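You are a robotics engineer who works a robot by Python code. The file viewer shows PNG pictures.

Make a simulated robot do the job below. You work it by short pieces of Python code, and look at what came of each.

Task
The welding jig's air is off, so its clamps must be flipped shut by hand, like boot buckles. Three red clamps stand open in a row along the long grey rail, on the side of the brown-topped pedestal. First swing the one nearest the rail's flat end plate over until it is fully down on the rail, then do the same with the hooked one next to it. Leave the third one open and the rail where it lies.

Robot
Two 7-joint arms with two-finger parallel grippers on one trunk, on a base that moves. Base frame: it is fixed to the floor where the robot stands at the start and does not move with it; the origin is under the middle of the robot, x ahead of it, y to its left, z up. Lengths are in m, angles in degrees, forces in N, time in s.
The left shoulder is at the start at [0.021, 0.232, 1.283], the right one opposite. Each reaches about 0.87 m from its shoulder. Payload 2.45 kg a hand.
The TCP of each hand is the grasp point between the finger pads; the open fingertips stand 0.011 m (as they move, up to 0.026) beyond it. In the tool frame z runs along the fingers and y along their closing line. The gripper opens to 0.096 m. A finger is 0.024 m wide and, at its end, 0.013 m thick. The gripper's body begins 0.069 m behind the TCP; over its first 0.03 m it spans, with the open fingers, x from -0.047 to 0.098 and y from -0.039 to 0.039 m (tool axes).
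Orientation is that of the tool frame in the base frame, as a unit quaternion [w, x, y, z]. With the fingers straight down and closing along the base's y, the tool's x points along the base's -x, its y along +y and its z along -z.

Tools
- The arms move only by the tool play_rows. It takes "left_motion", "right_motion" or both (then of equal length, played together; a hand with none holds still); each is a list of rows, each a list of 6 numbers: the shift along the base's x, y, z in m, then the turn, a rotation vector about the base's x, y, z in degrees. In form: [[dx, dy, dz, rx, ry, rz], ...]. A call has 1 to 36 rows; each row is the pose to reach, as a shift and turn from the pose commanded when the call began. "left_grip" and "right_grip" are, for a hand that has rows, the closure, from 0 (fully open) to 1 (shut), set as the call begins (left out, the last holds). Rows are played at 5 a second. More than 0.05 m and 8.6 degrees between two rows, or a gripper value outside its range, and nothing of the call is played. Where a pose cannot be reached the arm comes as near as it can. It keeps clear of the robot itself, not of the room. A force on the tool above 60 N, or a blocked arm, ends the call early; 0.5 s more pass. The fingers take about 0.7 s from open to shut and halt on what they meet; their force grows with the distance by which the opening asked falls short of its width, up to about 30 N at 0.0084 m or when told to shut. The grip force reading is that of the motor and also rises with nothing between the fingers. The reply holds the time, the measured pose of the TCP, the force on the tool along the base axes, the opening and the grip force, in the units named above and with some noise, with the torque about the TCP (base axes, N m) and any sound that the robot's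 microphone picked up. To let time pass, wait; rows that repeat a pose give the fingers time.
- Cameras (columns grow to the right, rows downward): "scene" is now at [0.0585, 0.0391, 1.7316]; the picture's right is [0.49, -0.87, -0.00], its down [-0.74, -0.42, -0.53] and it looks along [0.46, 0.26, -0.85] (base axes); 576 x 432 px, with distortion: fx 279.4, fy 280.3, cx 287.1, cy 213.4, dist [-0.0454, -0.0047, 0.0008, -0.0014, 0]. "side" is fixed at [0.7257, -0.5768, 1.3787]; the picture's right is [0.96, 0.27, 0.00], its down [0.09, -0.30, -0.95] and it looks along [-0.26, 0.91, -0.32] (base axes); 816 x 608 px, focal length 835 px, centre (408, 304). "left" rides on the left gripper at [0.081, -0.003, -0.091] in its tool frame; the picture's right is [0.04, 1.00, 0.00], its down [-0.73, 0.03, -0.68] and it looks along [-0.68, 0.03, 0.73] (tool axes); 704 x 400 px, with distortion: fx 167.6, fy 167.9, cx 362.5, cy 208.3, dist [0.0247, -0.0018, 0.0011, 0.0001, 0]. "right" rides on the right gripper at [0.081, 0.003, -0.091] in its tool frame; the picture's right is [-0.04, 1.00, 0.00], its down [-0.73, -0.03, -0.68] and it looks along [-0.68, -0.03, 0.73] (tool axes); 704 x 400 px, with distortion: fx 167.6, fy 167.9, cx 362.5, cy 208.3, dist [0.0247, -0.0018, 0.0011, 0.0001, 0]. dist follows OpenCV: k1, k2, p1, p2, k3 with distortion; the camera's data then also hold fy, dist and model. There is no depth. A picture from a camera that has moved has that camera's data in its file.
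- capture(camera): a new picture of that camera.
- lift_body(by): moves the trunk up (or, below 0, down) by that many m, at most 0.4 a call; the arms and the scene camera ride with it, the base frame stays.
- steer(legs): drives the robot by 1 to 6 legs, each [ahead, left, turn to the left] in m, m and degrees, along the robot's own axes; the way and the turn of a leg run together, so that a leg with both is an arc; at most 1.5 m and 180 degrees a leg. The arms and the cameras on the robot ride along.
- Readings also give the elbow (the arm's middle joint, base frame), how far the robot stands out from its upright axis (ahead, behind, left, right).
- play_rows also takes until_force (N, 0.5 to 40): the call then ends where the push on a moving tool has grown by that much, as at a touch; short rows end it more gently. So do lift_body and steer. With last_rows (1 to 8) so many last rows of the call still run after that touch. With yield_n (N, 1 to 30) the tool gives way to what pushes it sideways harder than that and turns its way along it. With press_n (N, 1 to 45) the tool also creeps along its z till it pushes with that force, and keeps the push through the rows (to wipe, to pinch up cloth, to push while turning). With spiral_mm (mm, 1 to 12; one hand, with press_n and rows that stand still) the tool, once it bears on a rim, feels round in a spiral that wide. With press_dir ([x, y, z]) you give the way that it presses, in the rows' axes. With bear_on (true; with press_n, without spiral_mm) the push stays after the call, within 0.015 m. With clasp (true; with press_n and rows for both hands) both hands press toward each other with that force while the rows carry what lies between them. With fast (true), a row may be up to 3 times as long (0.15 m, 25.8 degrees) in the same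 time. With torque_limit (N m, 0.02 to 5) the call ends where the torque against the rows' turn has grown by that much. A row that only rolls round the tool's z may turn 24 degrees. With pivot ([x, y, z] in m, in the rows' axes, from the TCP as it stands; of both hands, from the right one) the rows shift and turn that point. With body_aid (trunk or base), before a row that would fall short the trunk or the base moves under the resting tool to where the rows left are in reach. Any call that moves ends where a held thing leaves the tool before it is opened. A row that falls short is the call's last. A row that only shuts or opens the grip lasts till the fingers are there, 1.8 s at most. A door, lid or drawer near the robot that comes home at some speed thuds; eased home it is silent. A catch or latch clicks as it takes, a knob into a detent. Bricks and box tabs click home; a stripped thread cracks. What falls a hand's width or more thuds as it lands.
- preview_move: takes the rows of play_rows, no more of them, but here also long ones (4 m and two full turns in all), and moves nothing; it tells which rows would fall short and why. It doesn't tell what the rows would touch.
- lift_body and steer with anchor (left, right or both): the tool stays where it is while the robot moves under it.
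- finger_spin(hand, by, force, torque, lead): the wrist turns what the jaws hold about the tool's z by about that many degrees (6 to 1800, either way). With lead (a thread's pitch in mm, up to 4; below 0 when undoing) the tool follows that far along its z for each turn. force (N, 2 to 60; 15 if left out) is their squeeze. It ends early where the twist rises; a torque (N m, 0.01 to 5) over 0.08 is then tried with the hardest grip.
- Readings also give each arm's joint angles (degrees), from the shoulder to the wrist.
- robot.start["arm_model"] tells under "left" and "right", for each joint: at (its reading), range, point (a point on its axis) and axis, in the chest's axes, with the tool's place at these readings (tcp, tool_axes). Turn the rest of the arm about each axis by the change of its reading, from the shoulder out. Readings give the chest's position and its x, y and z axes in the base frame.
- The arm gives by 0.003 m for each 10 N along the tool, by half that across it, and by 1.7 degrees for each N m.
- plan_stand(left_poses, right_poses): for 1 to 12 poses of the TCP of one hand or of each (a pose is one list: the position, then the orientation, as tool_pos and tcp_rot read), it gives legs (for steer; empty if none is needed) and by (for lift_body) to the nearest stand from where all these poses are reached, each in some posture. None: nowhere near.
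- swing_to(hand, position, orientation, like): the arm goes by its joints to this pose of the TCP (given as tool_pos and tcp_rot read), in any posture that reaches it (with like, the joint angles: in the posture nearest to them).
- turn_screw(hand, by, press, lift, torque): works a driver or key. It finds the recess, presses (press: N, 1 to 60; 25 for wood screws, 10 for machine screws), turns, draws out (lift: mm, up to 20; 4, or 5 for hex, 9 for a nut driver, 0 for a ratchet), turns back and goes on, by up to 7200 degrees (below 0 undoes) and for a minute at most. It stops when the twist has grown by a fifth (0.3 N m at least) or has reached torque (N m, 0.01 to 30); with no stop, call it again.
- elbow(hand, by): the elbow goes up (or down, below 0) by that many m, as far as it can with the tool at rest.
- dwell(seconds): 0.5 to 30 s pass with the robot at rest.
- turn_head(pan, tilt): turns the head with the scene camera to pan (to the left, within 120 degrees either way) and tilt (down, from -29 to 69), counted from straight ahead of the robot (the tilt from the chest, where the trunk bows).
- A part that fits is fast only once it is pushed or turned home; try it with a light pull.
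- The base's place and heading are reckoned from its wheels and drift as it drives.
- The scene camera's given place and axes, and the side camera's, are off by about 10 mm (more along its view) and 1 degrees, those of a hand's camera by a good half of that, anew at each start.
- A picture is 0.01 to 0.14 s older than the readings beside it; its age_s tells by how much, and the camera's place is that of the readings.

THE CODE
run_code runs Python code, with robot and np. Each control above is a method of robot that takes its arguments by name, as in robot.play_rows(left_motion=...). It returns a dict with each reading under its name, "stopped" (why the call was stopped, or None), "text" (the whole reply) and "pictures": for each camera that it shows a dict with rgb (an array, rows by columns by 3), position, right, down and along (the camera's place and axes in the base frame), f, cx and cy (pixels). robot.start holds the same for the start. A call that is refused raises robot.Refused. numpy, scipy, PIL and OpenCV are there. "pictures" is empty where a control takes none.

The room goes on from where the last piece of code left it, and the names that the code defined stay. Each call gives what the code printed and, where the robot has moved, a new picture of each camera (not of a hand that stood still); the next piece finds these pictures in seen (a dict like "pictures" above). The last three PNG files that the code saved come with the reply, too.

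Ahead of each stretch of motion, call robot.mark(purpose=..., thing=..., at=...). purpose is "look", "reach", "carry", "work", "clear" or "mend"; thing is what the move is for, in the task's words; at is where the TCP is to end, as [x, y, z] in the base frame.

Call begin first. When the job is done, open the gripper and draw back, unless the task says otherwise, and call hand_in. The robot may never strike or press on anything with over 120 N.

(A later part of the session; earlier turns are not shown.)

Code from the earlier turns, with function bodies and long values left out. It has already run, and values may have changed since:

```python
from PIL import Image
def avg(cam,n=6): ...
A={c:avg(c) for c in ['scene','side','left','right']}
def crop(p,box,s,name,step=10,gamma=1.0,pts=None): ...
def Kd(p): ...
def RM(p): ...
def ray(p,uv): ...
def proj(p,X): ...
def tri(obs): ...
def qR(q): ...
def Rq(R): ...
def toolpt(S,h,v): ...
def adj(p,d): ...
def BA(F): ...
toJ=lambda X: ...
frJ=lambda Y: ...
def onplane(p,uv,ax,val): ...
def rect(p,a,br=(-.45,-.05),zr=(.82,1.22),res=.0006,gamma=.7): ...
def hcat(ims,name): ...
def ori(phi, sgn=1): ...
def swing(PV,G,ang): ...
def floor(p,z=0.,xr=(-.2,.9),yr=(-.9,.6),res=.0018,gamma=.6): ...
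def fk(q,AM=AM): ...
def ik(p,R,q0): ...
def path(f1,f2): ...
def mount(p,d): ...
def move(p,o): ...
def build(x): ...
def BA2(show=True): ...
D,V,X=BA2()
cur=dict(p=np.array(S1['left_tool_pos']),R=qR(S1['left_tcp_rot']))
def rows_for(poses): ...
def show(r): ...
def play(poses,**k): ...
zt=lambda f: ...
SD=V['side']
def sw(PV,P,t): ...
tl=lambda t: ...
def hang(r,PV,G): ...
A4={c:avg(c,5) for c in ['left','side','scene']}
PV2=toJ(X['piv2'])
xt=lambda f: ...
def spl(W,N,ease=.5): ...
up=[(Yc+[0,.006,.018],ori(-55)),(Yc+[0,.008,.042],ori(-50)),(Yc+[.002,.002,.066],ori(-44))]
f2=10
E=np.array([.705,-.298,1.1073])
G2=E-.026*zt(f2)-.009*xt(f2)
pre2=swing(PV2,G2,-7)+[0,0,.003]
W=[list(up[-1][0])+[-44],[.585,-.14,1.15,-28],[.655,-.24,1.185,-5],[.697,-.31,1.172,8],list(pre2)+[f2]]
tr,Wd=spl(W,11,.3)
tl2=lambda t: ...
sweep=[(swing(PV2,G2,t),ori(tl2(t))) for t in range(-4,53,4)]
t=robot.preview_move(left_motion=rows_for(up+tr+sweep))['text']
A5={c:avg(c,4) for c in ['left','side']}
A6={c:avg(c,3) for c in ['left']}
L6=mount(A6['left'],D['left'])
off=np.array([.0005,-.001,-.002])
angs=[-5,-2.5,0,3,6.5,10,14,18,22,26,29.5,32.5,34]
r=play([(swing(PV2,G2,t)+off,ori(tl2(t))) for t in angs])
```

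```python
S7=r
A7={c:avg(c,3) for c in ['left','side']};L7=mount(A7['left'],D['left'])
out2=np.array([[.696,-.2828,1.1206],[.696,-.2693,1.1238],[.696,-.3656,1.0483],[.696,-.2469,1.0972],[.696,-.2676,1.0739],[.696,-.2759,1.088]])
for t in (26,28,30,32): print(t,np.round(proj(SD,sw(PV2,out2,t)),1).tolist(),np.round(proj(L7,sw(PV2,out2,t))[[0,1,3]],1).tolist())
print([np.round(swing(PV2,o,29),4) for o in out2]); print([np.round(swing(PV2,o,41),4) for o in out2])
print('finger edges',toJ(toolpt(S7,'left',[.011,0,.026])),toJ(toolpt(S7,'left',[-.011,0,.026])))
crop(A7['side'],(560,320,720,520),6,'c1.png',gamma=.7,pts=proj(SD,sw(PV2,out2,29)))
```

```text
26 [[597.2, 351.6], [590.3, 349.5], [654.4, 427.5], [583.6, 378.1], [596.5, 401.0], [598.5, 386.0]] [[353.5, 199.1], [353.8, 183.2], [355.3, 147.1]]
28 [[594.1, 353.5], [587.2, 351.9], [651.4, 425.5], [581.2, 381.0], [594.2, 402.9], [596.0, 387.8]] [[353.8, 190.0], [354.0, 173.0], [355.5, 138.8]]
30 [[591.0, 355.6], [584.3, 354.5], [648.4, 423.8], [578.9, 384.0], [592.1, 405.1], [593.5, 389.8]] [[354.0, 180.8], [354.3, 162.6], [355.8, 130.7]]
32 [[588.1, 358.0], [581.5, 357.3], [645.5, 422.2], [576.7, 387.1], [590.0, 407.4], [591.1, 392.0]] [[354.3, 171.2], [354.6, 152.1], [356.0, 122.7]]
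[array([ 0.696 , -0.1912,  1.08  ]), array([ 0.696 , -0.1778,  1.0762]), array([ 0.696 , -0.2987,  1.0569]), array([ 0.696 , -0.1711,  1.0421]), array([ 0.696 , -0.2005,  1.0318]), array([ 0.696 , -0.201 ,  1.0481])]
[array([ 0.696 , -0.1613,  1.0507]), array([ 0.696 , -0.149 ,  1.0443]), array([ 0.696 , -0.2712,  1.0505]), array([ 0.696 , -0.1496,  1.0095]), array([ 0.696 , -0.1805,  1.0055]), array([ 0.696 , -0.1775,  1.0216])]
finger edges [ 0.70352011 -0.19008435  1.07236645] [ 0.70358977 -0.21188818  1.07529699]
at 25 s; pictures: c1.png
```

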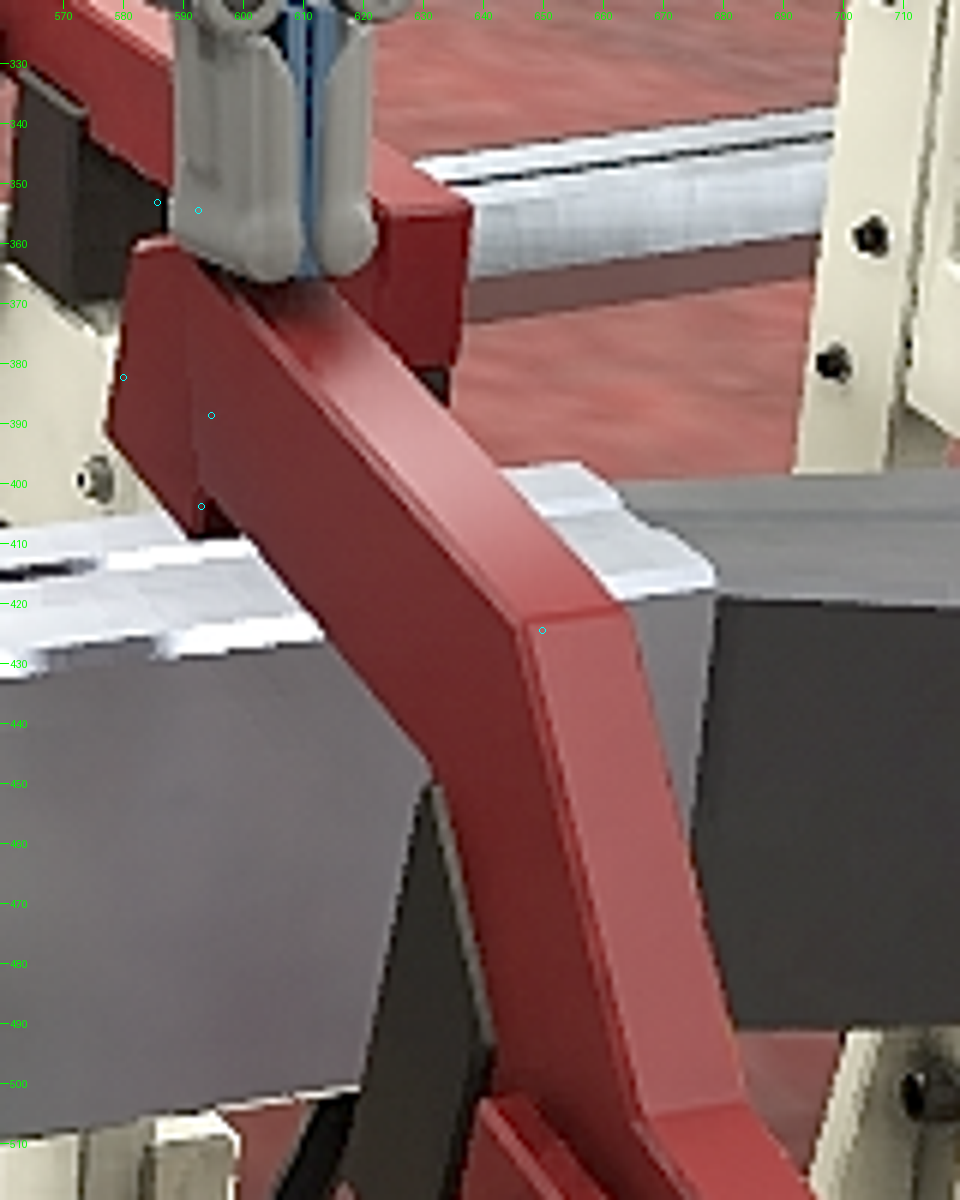

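```python
angs=[36,38,40,42,44,46,48,50,52]
r=play([(swing(PV2,G2,t)+off+[.0005,-.0002*(t-34),0],ori(-7)) for t in angs],until_force=22)
print('hand angle',hang(r,PV2,G2))
```

```text
stopped stopped in row 9 (left hand): the force on the tool changed by as much as was asked; the commanded pose now lies on the row's line, as far along as the tool got | J pos [ 0.7045 -0.1641  1.0737] tilt -7.8 y [ 1.     0.007 -0.002] F [-0.9  1.2  6.2] T [0.05 0.06 0.  ] gap 0.0 24.3
clock: 27.5
left_tool_pos: [0.6864, 0.2282, 1.0737]
left_tcp_rot: [0.059, 0.484, 0.872, -0.034]
left_contact_force: [-1.4, 0.5, 6.2]
left_wrist_torque: [0.01, 0.08, 0.0]
left_finger_gap: 0.0
left_grip_force: 24.3
left_joint angles: [64.9, 99.4, -69.9, 91.7, 96.8, -77.5, -22.2]
left_elbow: [0.3939, 0.4188, 1.3086]
right_tool_pos: [0.2016, -0.4041, 1.2977]
right_tcp_rot: [-0.002, 0.371, 0.929, 0.0]
right_contact_force: [0.3, 0.0, 0.0]
right_wrist_torque: [-0.05, -0.01, -0.01]
right_finger_gap: 0.0961
right_grip_force: 0.1
right_joint angles: [107.0, 37.5, -73.9, 102.0, -70.4, 112.2, -109.7]
right_elbow: [-0.0726, -0.5044, 1.3768]
left joints allow a turn about the tool's z of: [150.0, -190.0]
trunk travel left (down, up): [-0.454, 0.113]
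robot x, y, heading: [0.003, 0.0004, -43.7]
stands out: [0.473, 0.307, 0.69, 0.49]
chest position: [0.0052, -0.0015, 1.2853]
chest axes: [[0.7245, -0.6892, -0.0086], [0.6892, 0.7246, -0.0009], [0.0068, -0.0053, 1.0]]
head pan, tilt: [29.4, 57.7]
stopped in row 9 (left hand): the force on the tool changed by as much as was asked; the commanded pose now lies on the row's line, as far along as the tool got
hand angle 44.040811110599115
at 27 s; pictures: scene, left, side
```

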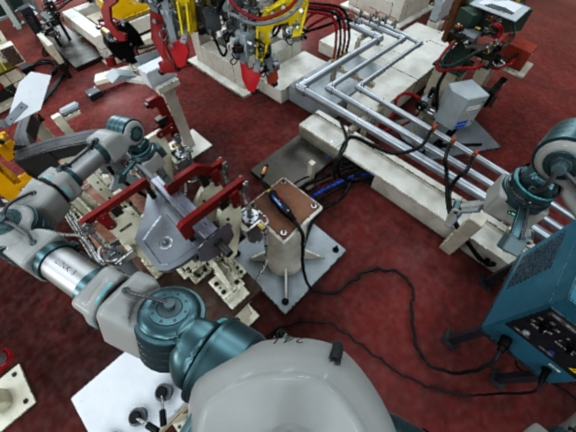

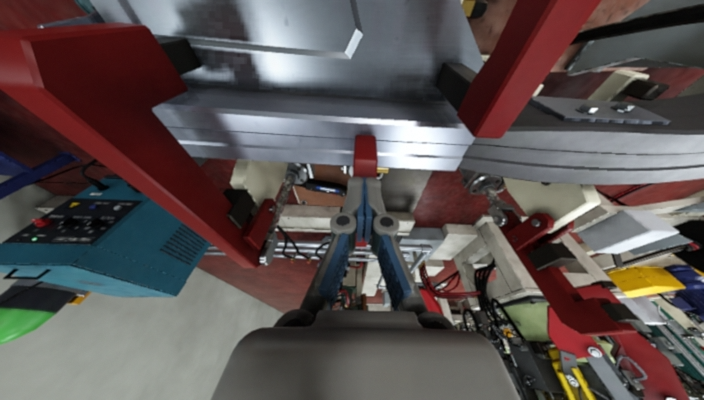

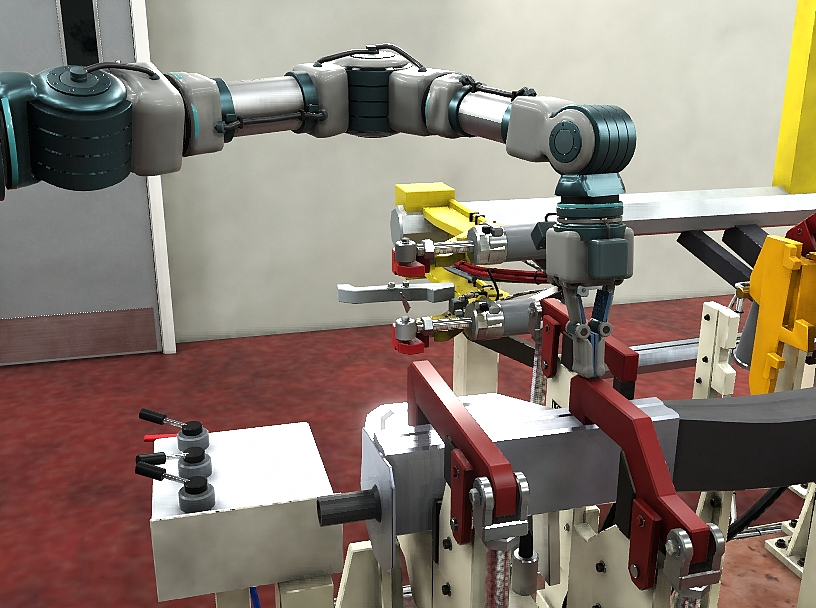

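```python
S8=r
A8={c:avg(c,5) for c in ['left','side','scene']};L8=mount(A8['left'],D['left'])
for t in (40,42,44,46): print(t,np.round(proj(SD,sw(PV2,out2,t)),1).tolist())
crop(A8['side'],(550,350,730,608),5,'c1.png',gamma=.7,pts=proj(SD,sw(PV2,out2,43)))
hcat([rect({**SD,'rgb':A8['side']['rgb']},.696,br=(-.38,-.08),zr=(.88,1.10),res=.0004),rect(mount(A8['scene'],D['scene']),.696,br=(-.38,-.08),zr=(.88,1.10),res=.0004)],'c2.png')
crop(A8['left'],(310,100,430,200),8,'c3.png',gamma=.7)
```

```text
40 [[577.4, 369.2], [571.4, 370.3], [634.0, 418.0], [568.9, 401.3], [582.4, 418.0], [582.4, 402.3]]
42 [[575.0, 372.5], [569.1, 374.0], [631.2, 417.4], [567.2, 405.2], [580.7, 421.0], [580.4, 405.2]]
44 [[572.7, 375.9], [566.9, 377.8], [628.5, 417.1], [565.6, 409.2], [579.1, 424.2], [578.6, 408.3]]
46 [[570.5, 379.5], [564.9, 381.8], [625.9, 416.9], [564.1, 413.3], [577.6, 427.4], [576.8, 411.6]]
at 27 s; pictures: c1.png, c2.png, c3.png
```

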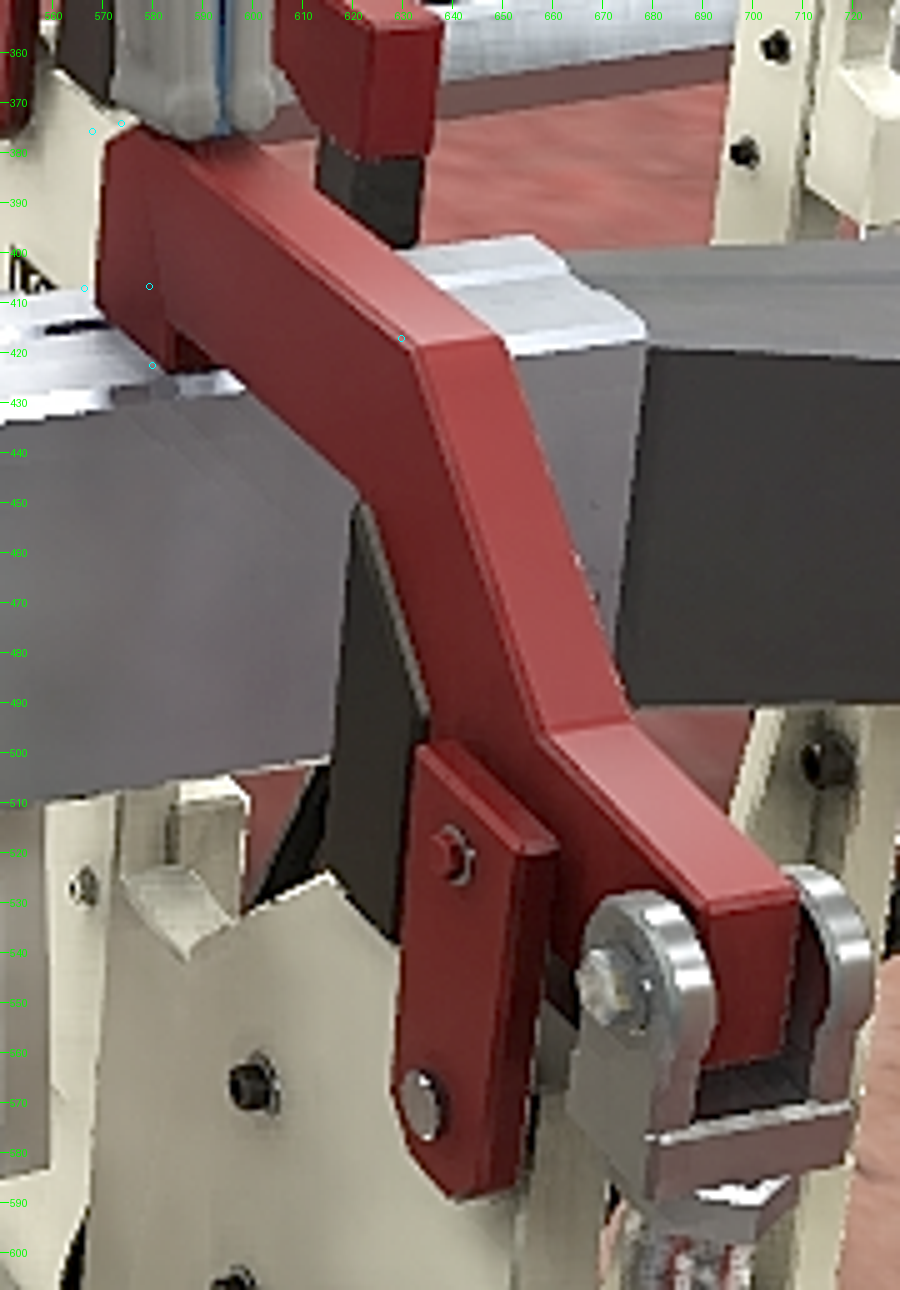

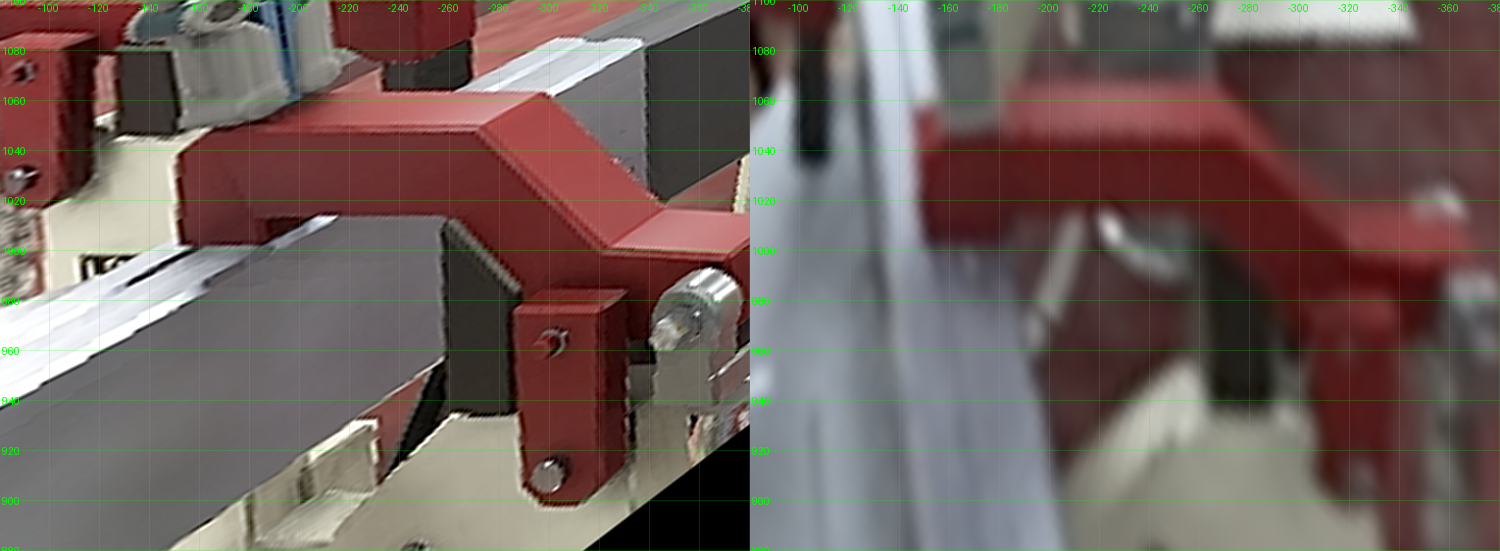

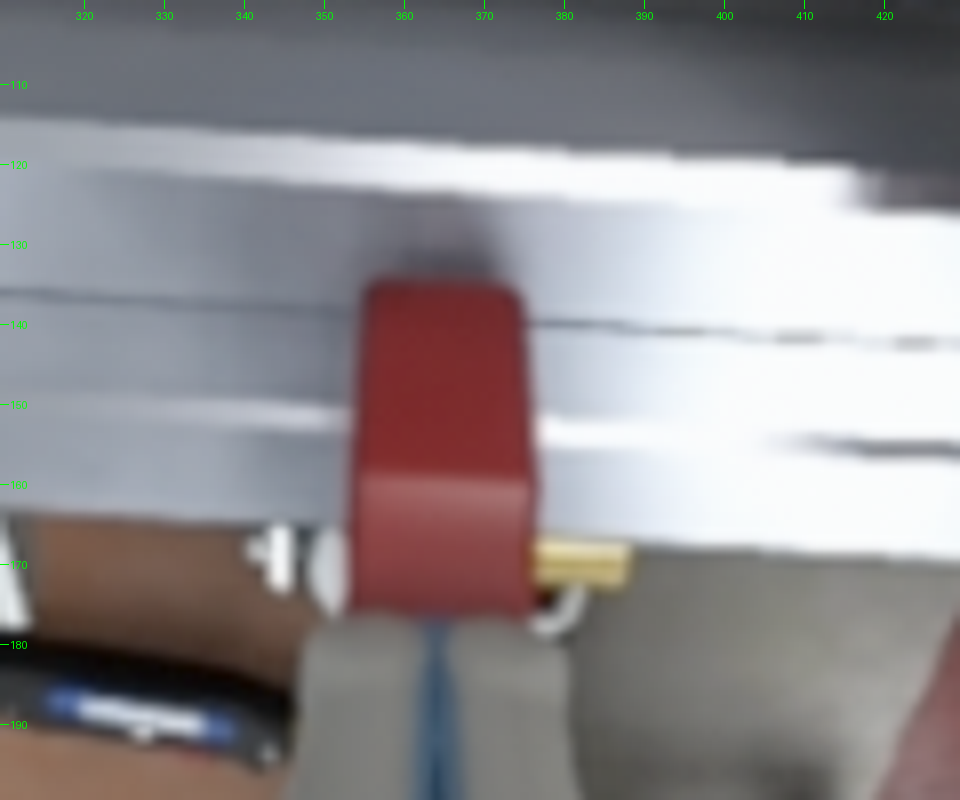

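```python
Yc=toJ(cur['p'])
W=[list(Yc)+[-7.5],[Yc[0]-.003,Yc[1],Yc[2]+.05,-7.5],[.665,-.168,1.19,-7.5],[.60,-.175,1.225,-7.5]]
ret,Wd=spl(W,7,.3);print(np.round(Wd,3))
t=robot.preview_move(left_motion=rows_for(ret))['text'];print(t)
if 'every row' in t:
    robot.mark(purpose='clear',thing='hooked red clamp',at=[float(v) for v in frJ(ret[-1][0])])
    r=play(ret,left_grip=0.0)
    A9={c:avg(c,4) for c in ['left','side','scene']}
    crop(A8['side'],(380,340,740,608),2,'a.png',gamma=.8,step=20);crop(A9['side'],(380,340,740,608),2,'b.png',gamma=.8,step=20)
    hcat([Image.open('a.png'),Image.open('b.png')],'c1.png')
    d=np.abs(A9['side']['rgb'].astype(int)-A['side']['rgb'].astype(int)).max(2)
    Image.fromarray(np.clip(d*3,0,255).astype(np.uint8)).save('c2.png')
    crop(A9['left'],(240,0,704,260),3,'c3.png',gamma=.7,step=20)
```

```text
[[ 0.704 -0.164  1.097 -7.5  ]
 [ 0.701 -0.164  1.125 -7.5  ]
 [ 0.69  -0.165  1.156 -7.5  ]
 [ 0.672 -0.167  1.183 -7.5  ]
 [ 0.647 -0.17   1.203 -7.5  ]
 [ 0.622 -0.173  1.216 -7.5  ]
 [ 0.6   -0.175  1.225 -7.5  ]]
every row is in reach
stopped None | J pos [ 0.6014 -0.1782  1.221 ] tilt -6.8 y [ 1.    -0.005 -0.002] F [0.5 0.2 1.1] T [ 0.02 -0.   -0.02] gap 0.0957 0.0
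clock: 30.0
left_tool_pos: [0.6059, 0.1623, 1.221]
left_tcp_rot: [0.051, 0.49, 0.87, -0.03]
left_contact_force: [0.3, 0.4, 1.1]
left_wrist_torque: [0.02, 0.01, -0.02]
left_finger_gap: 0.0957
left_grip_force: 0.0
left_joint angles: [72.4, 97.9, -49.7, 108.1, 100.0, -103.4, -2.3]
left_elbow: [0.4024, 0.4117, 1.3114]
right_tool_pos: [0.202, -0.404, 1.2973]
right_tcp_rot: [-0.002, 0.371, 0.929, 0.0]
right_contact_force: [-0.6, 0.9, -0.5]
right_wrist_torque: [0.0, 0.03, 0.02]
right_finger_gap: 0.0961
right_grip_force: 0.1
right_joint angles: [106.9, 37.7, -73.8, 102.1, -70.4, 112.1, -109.8]
right_elbow: [-0.0735, -0.5086, 1.3783]
left joints allow a turn about the tool's z of: [170.0, -170.0]
trunk travel left (down, up): [-0.454, 0.113]
robot x, y, heading: [0.003, 0.0002, -43.7]
stands out: [0.474, 0.307, 0.64, 0.49]
chest position: [0.0053, -0.0017, 1.2856]
chest axes: [[0.7243, -0.6894, -0.0093], [0.6894, 0.7244, -0.002], [0.0081, -0.005, 1.0]]
head pan, tilt: [29.4, 57.7]
at 30 s; pictures: scene, left, side, c1.png, c2.png, c3.png
```

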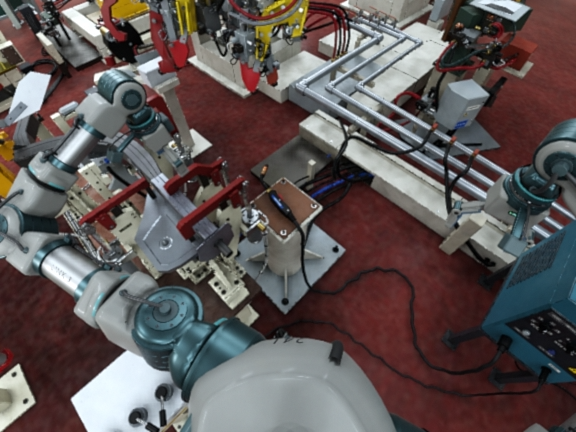

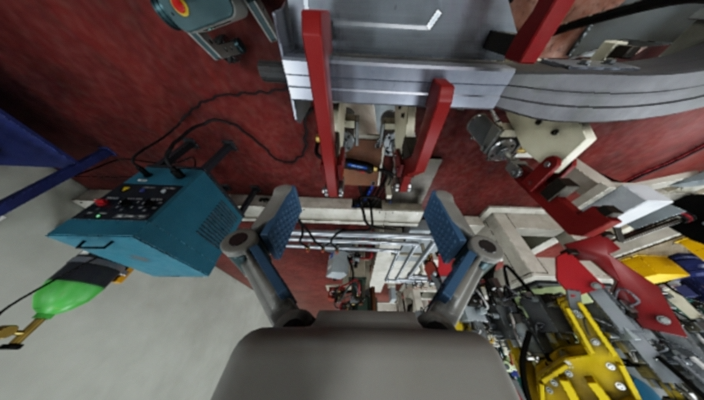

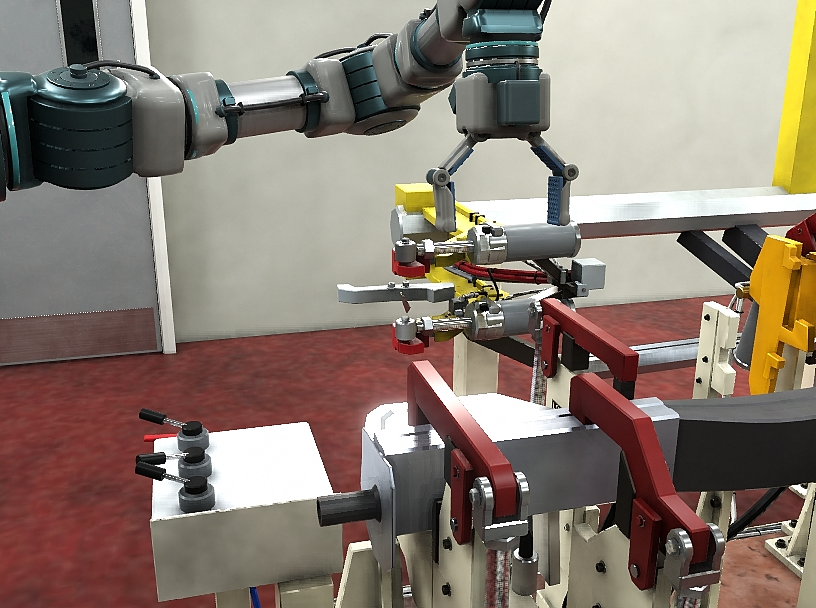

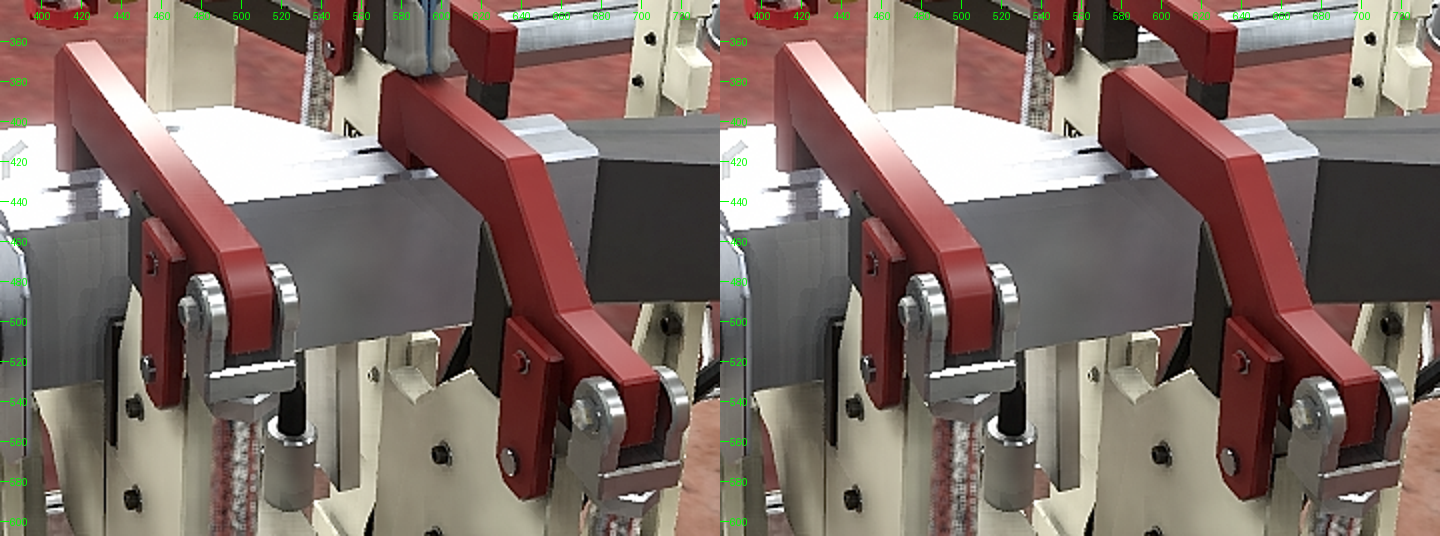

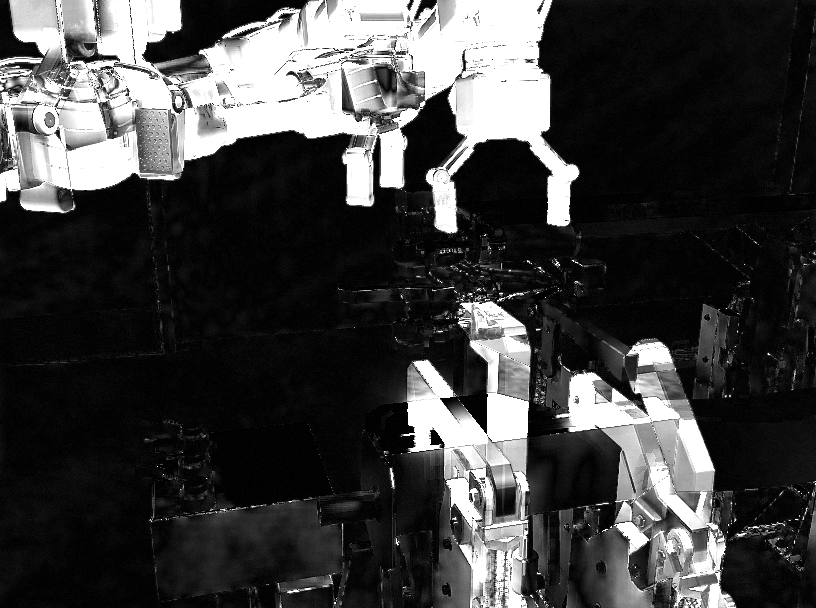

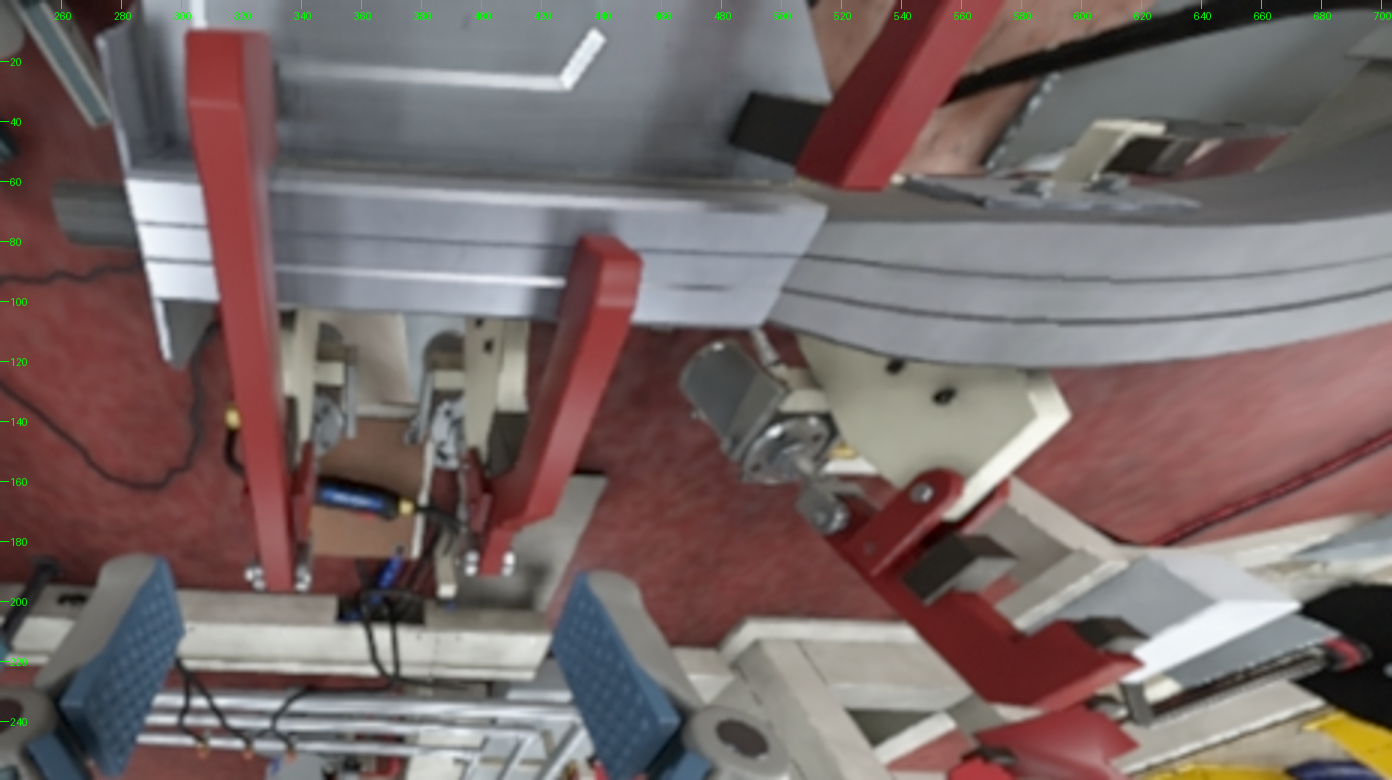

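Request:
hand_in()

```text
Handed in.
```

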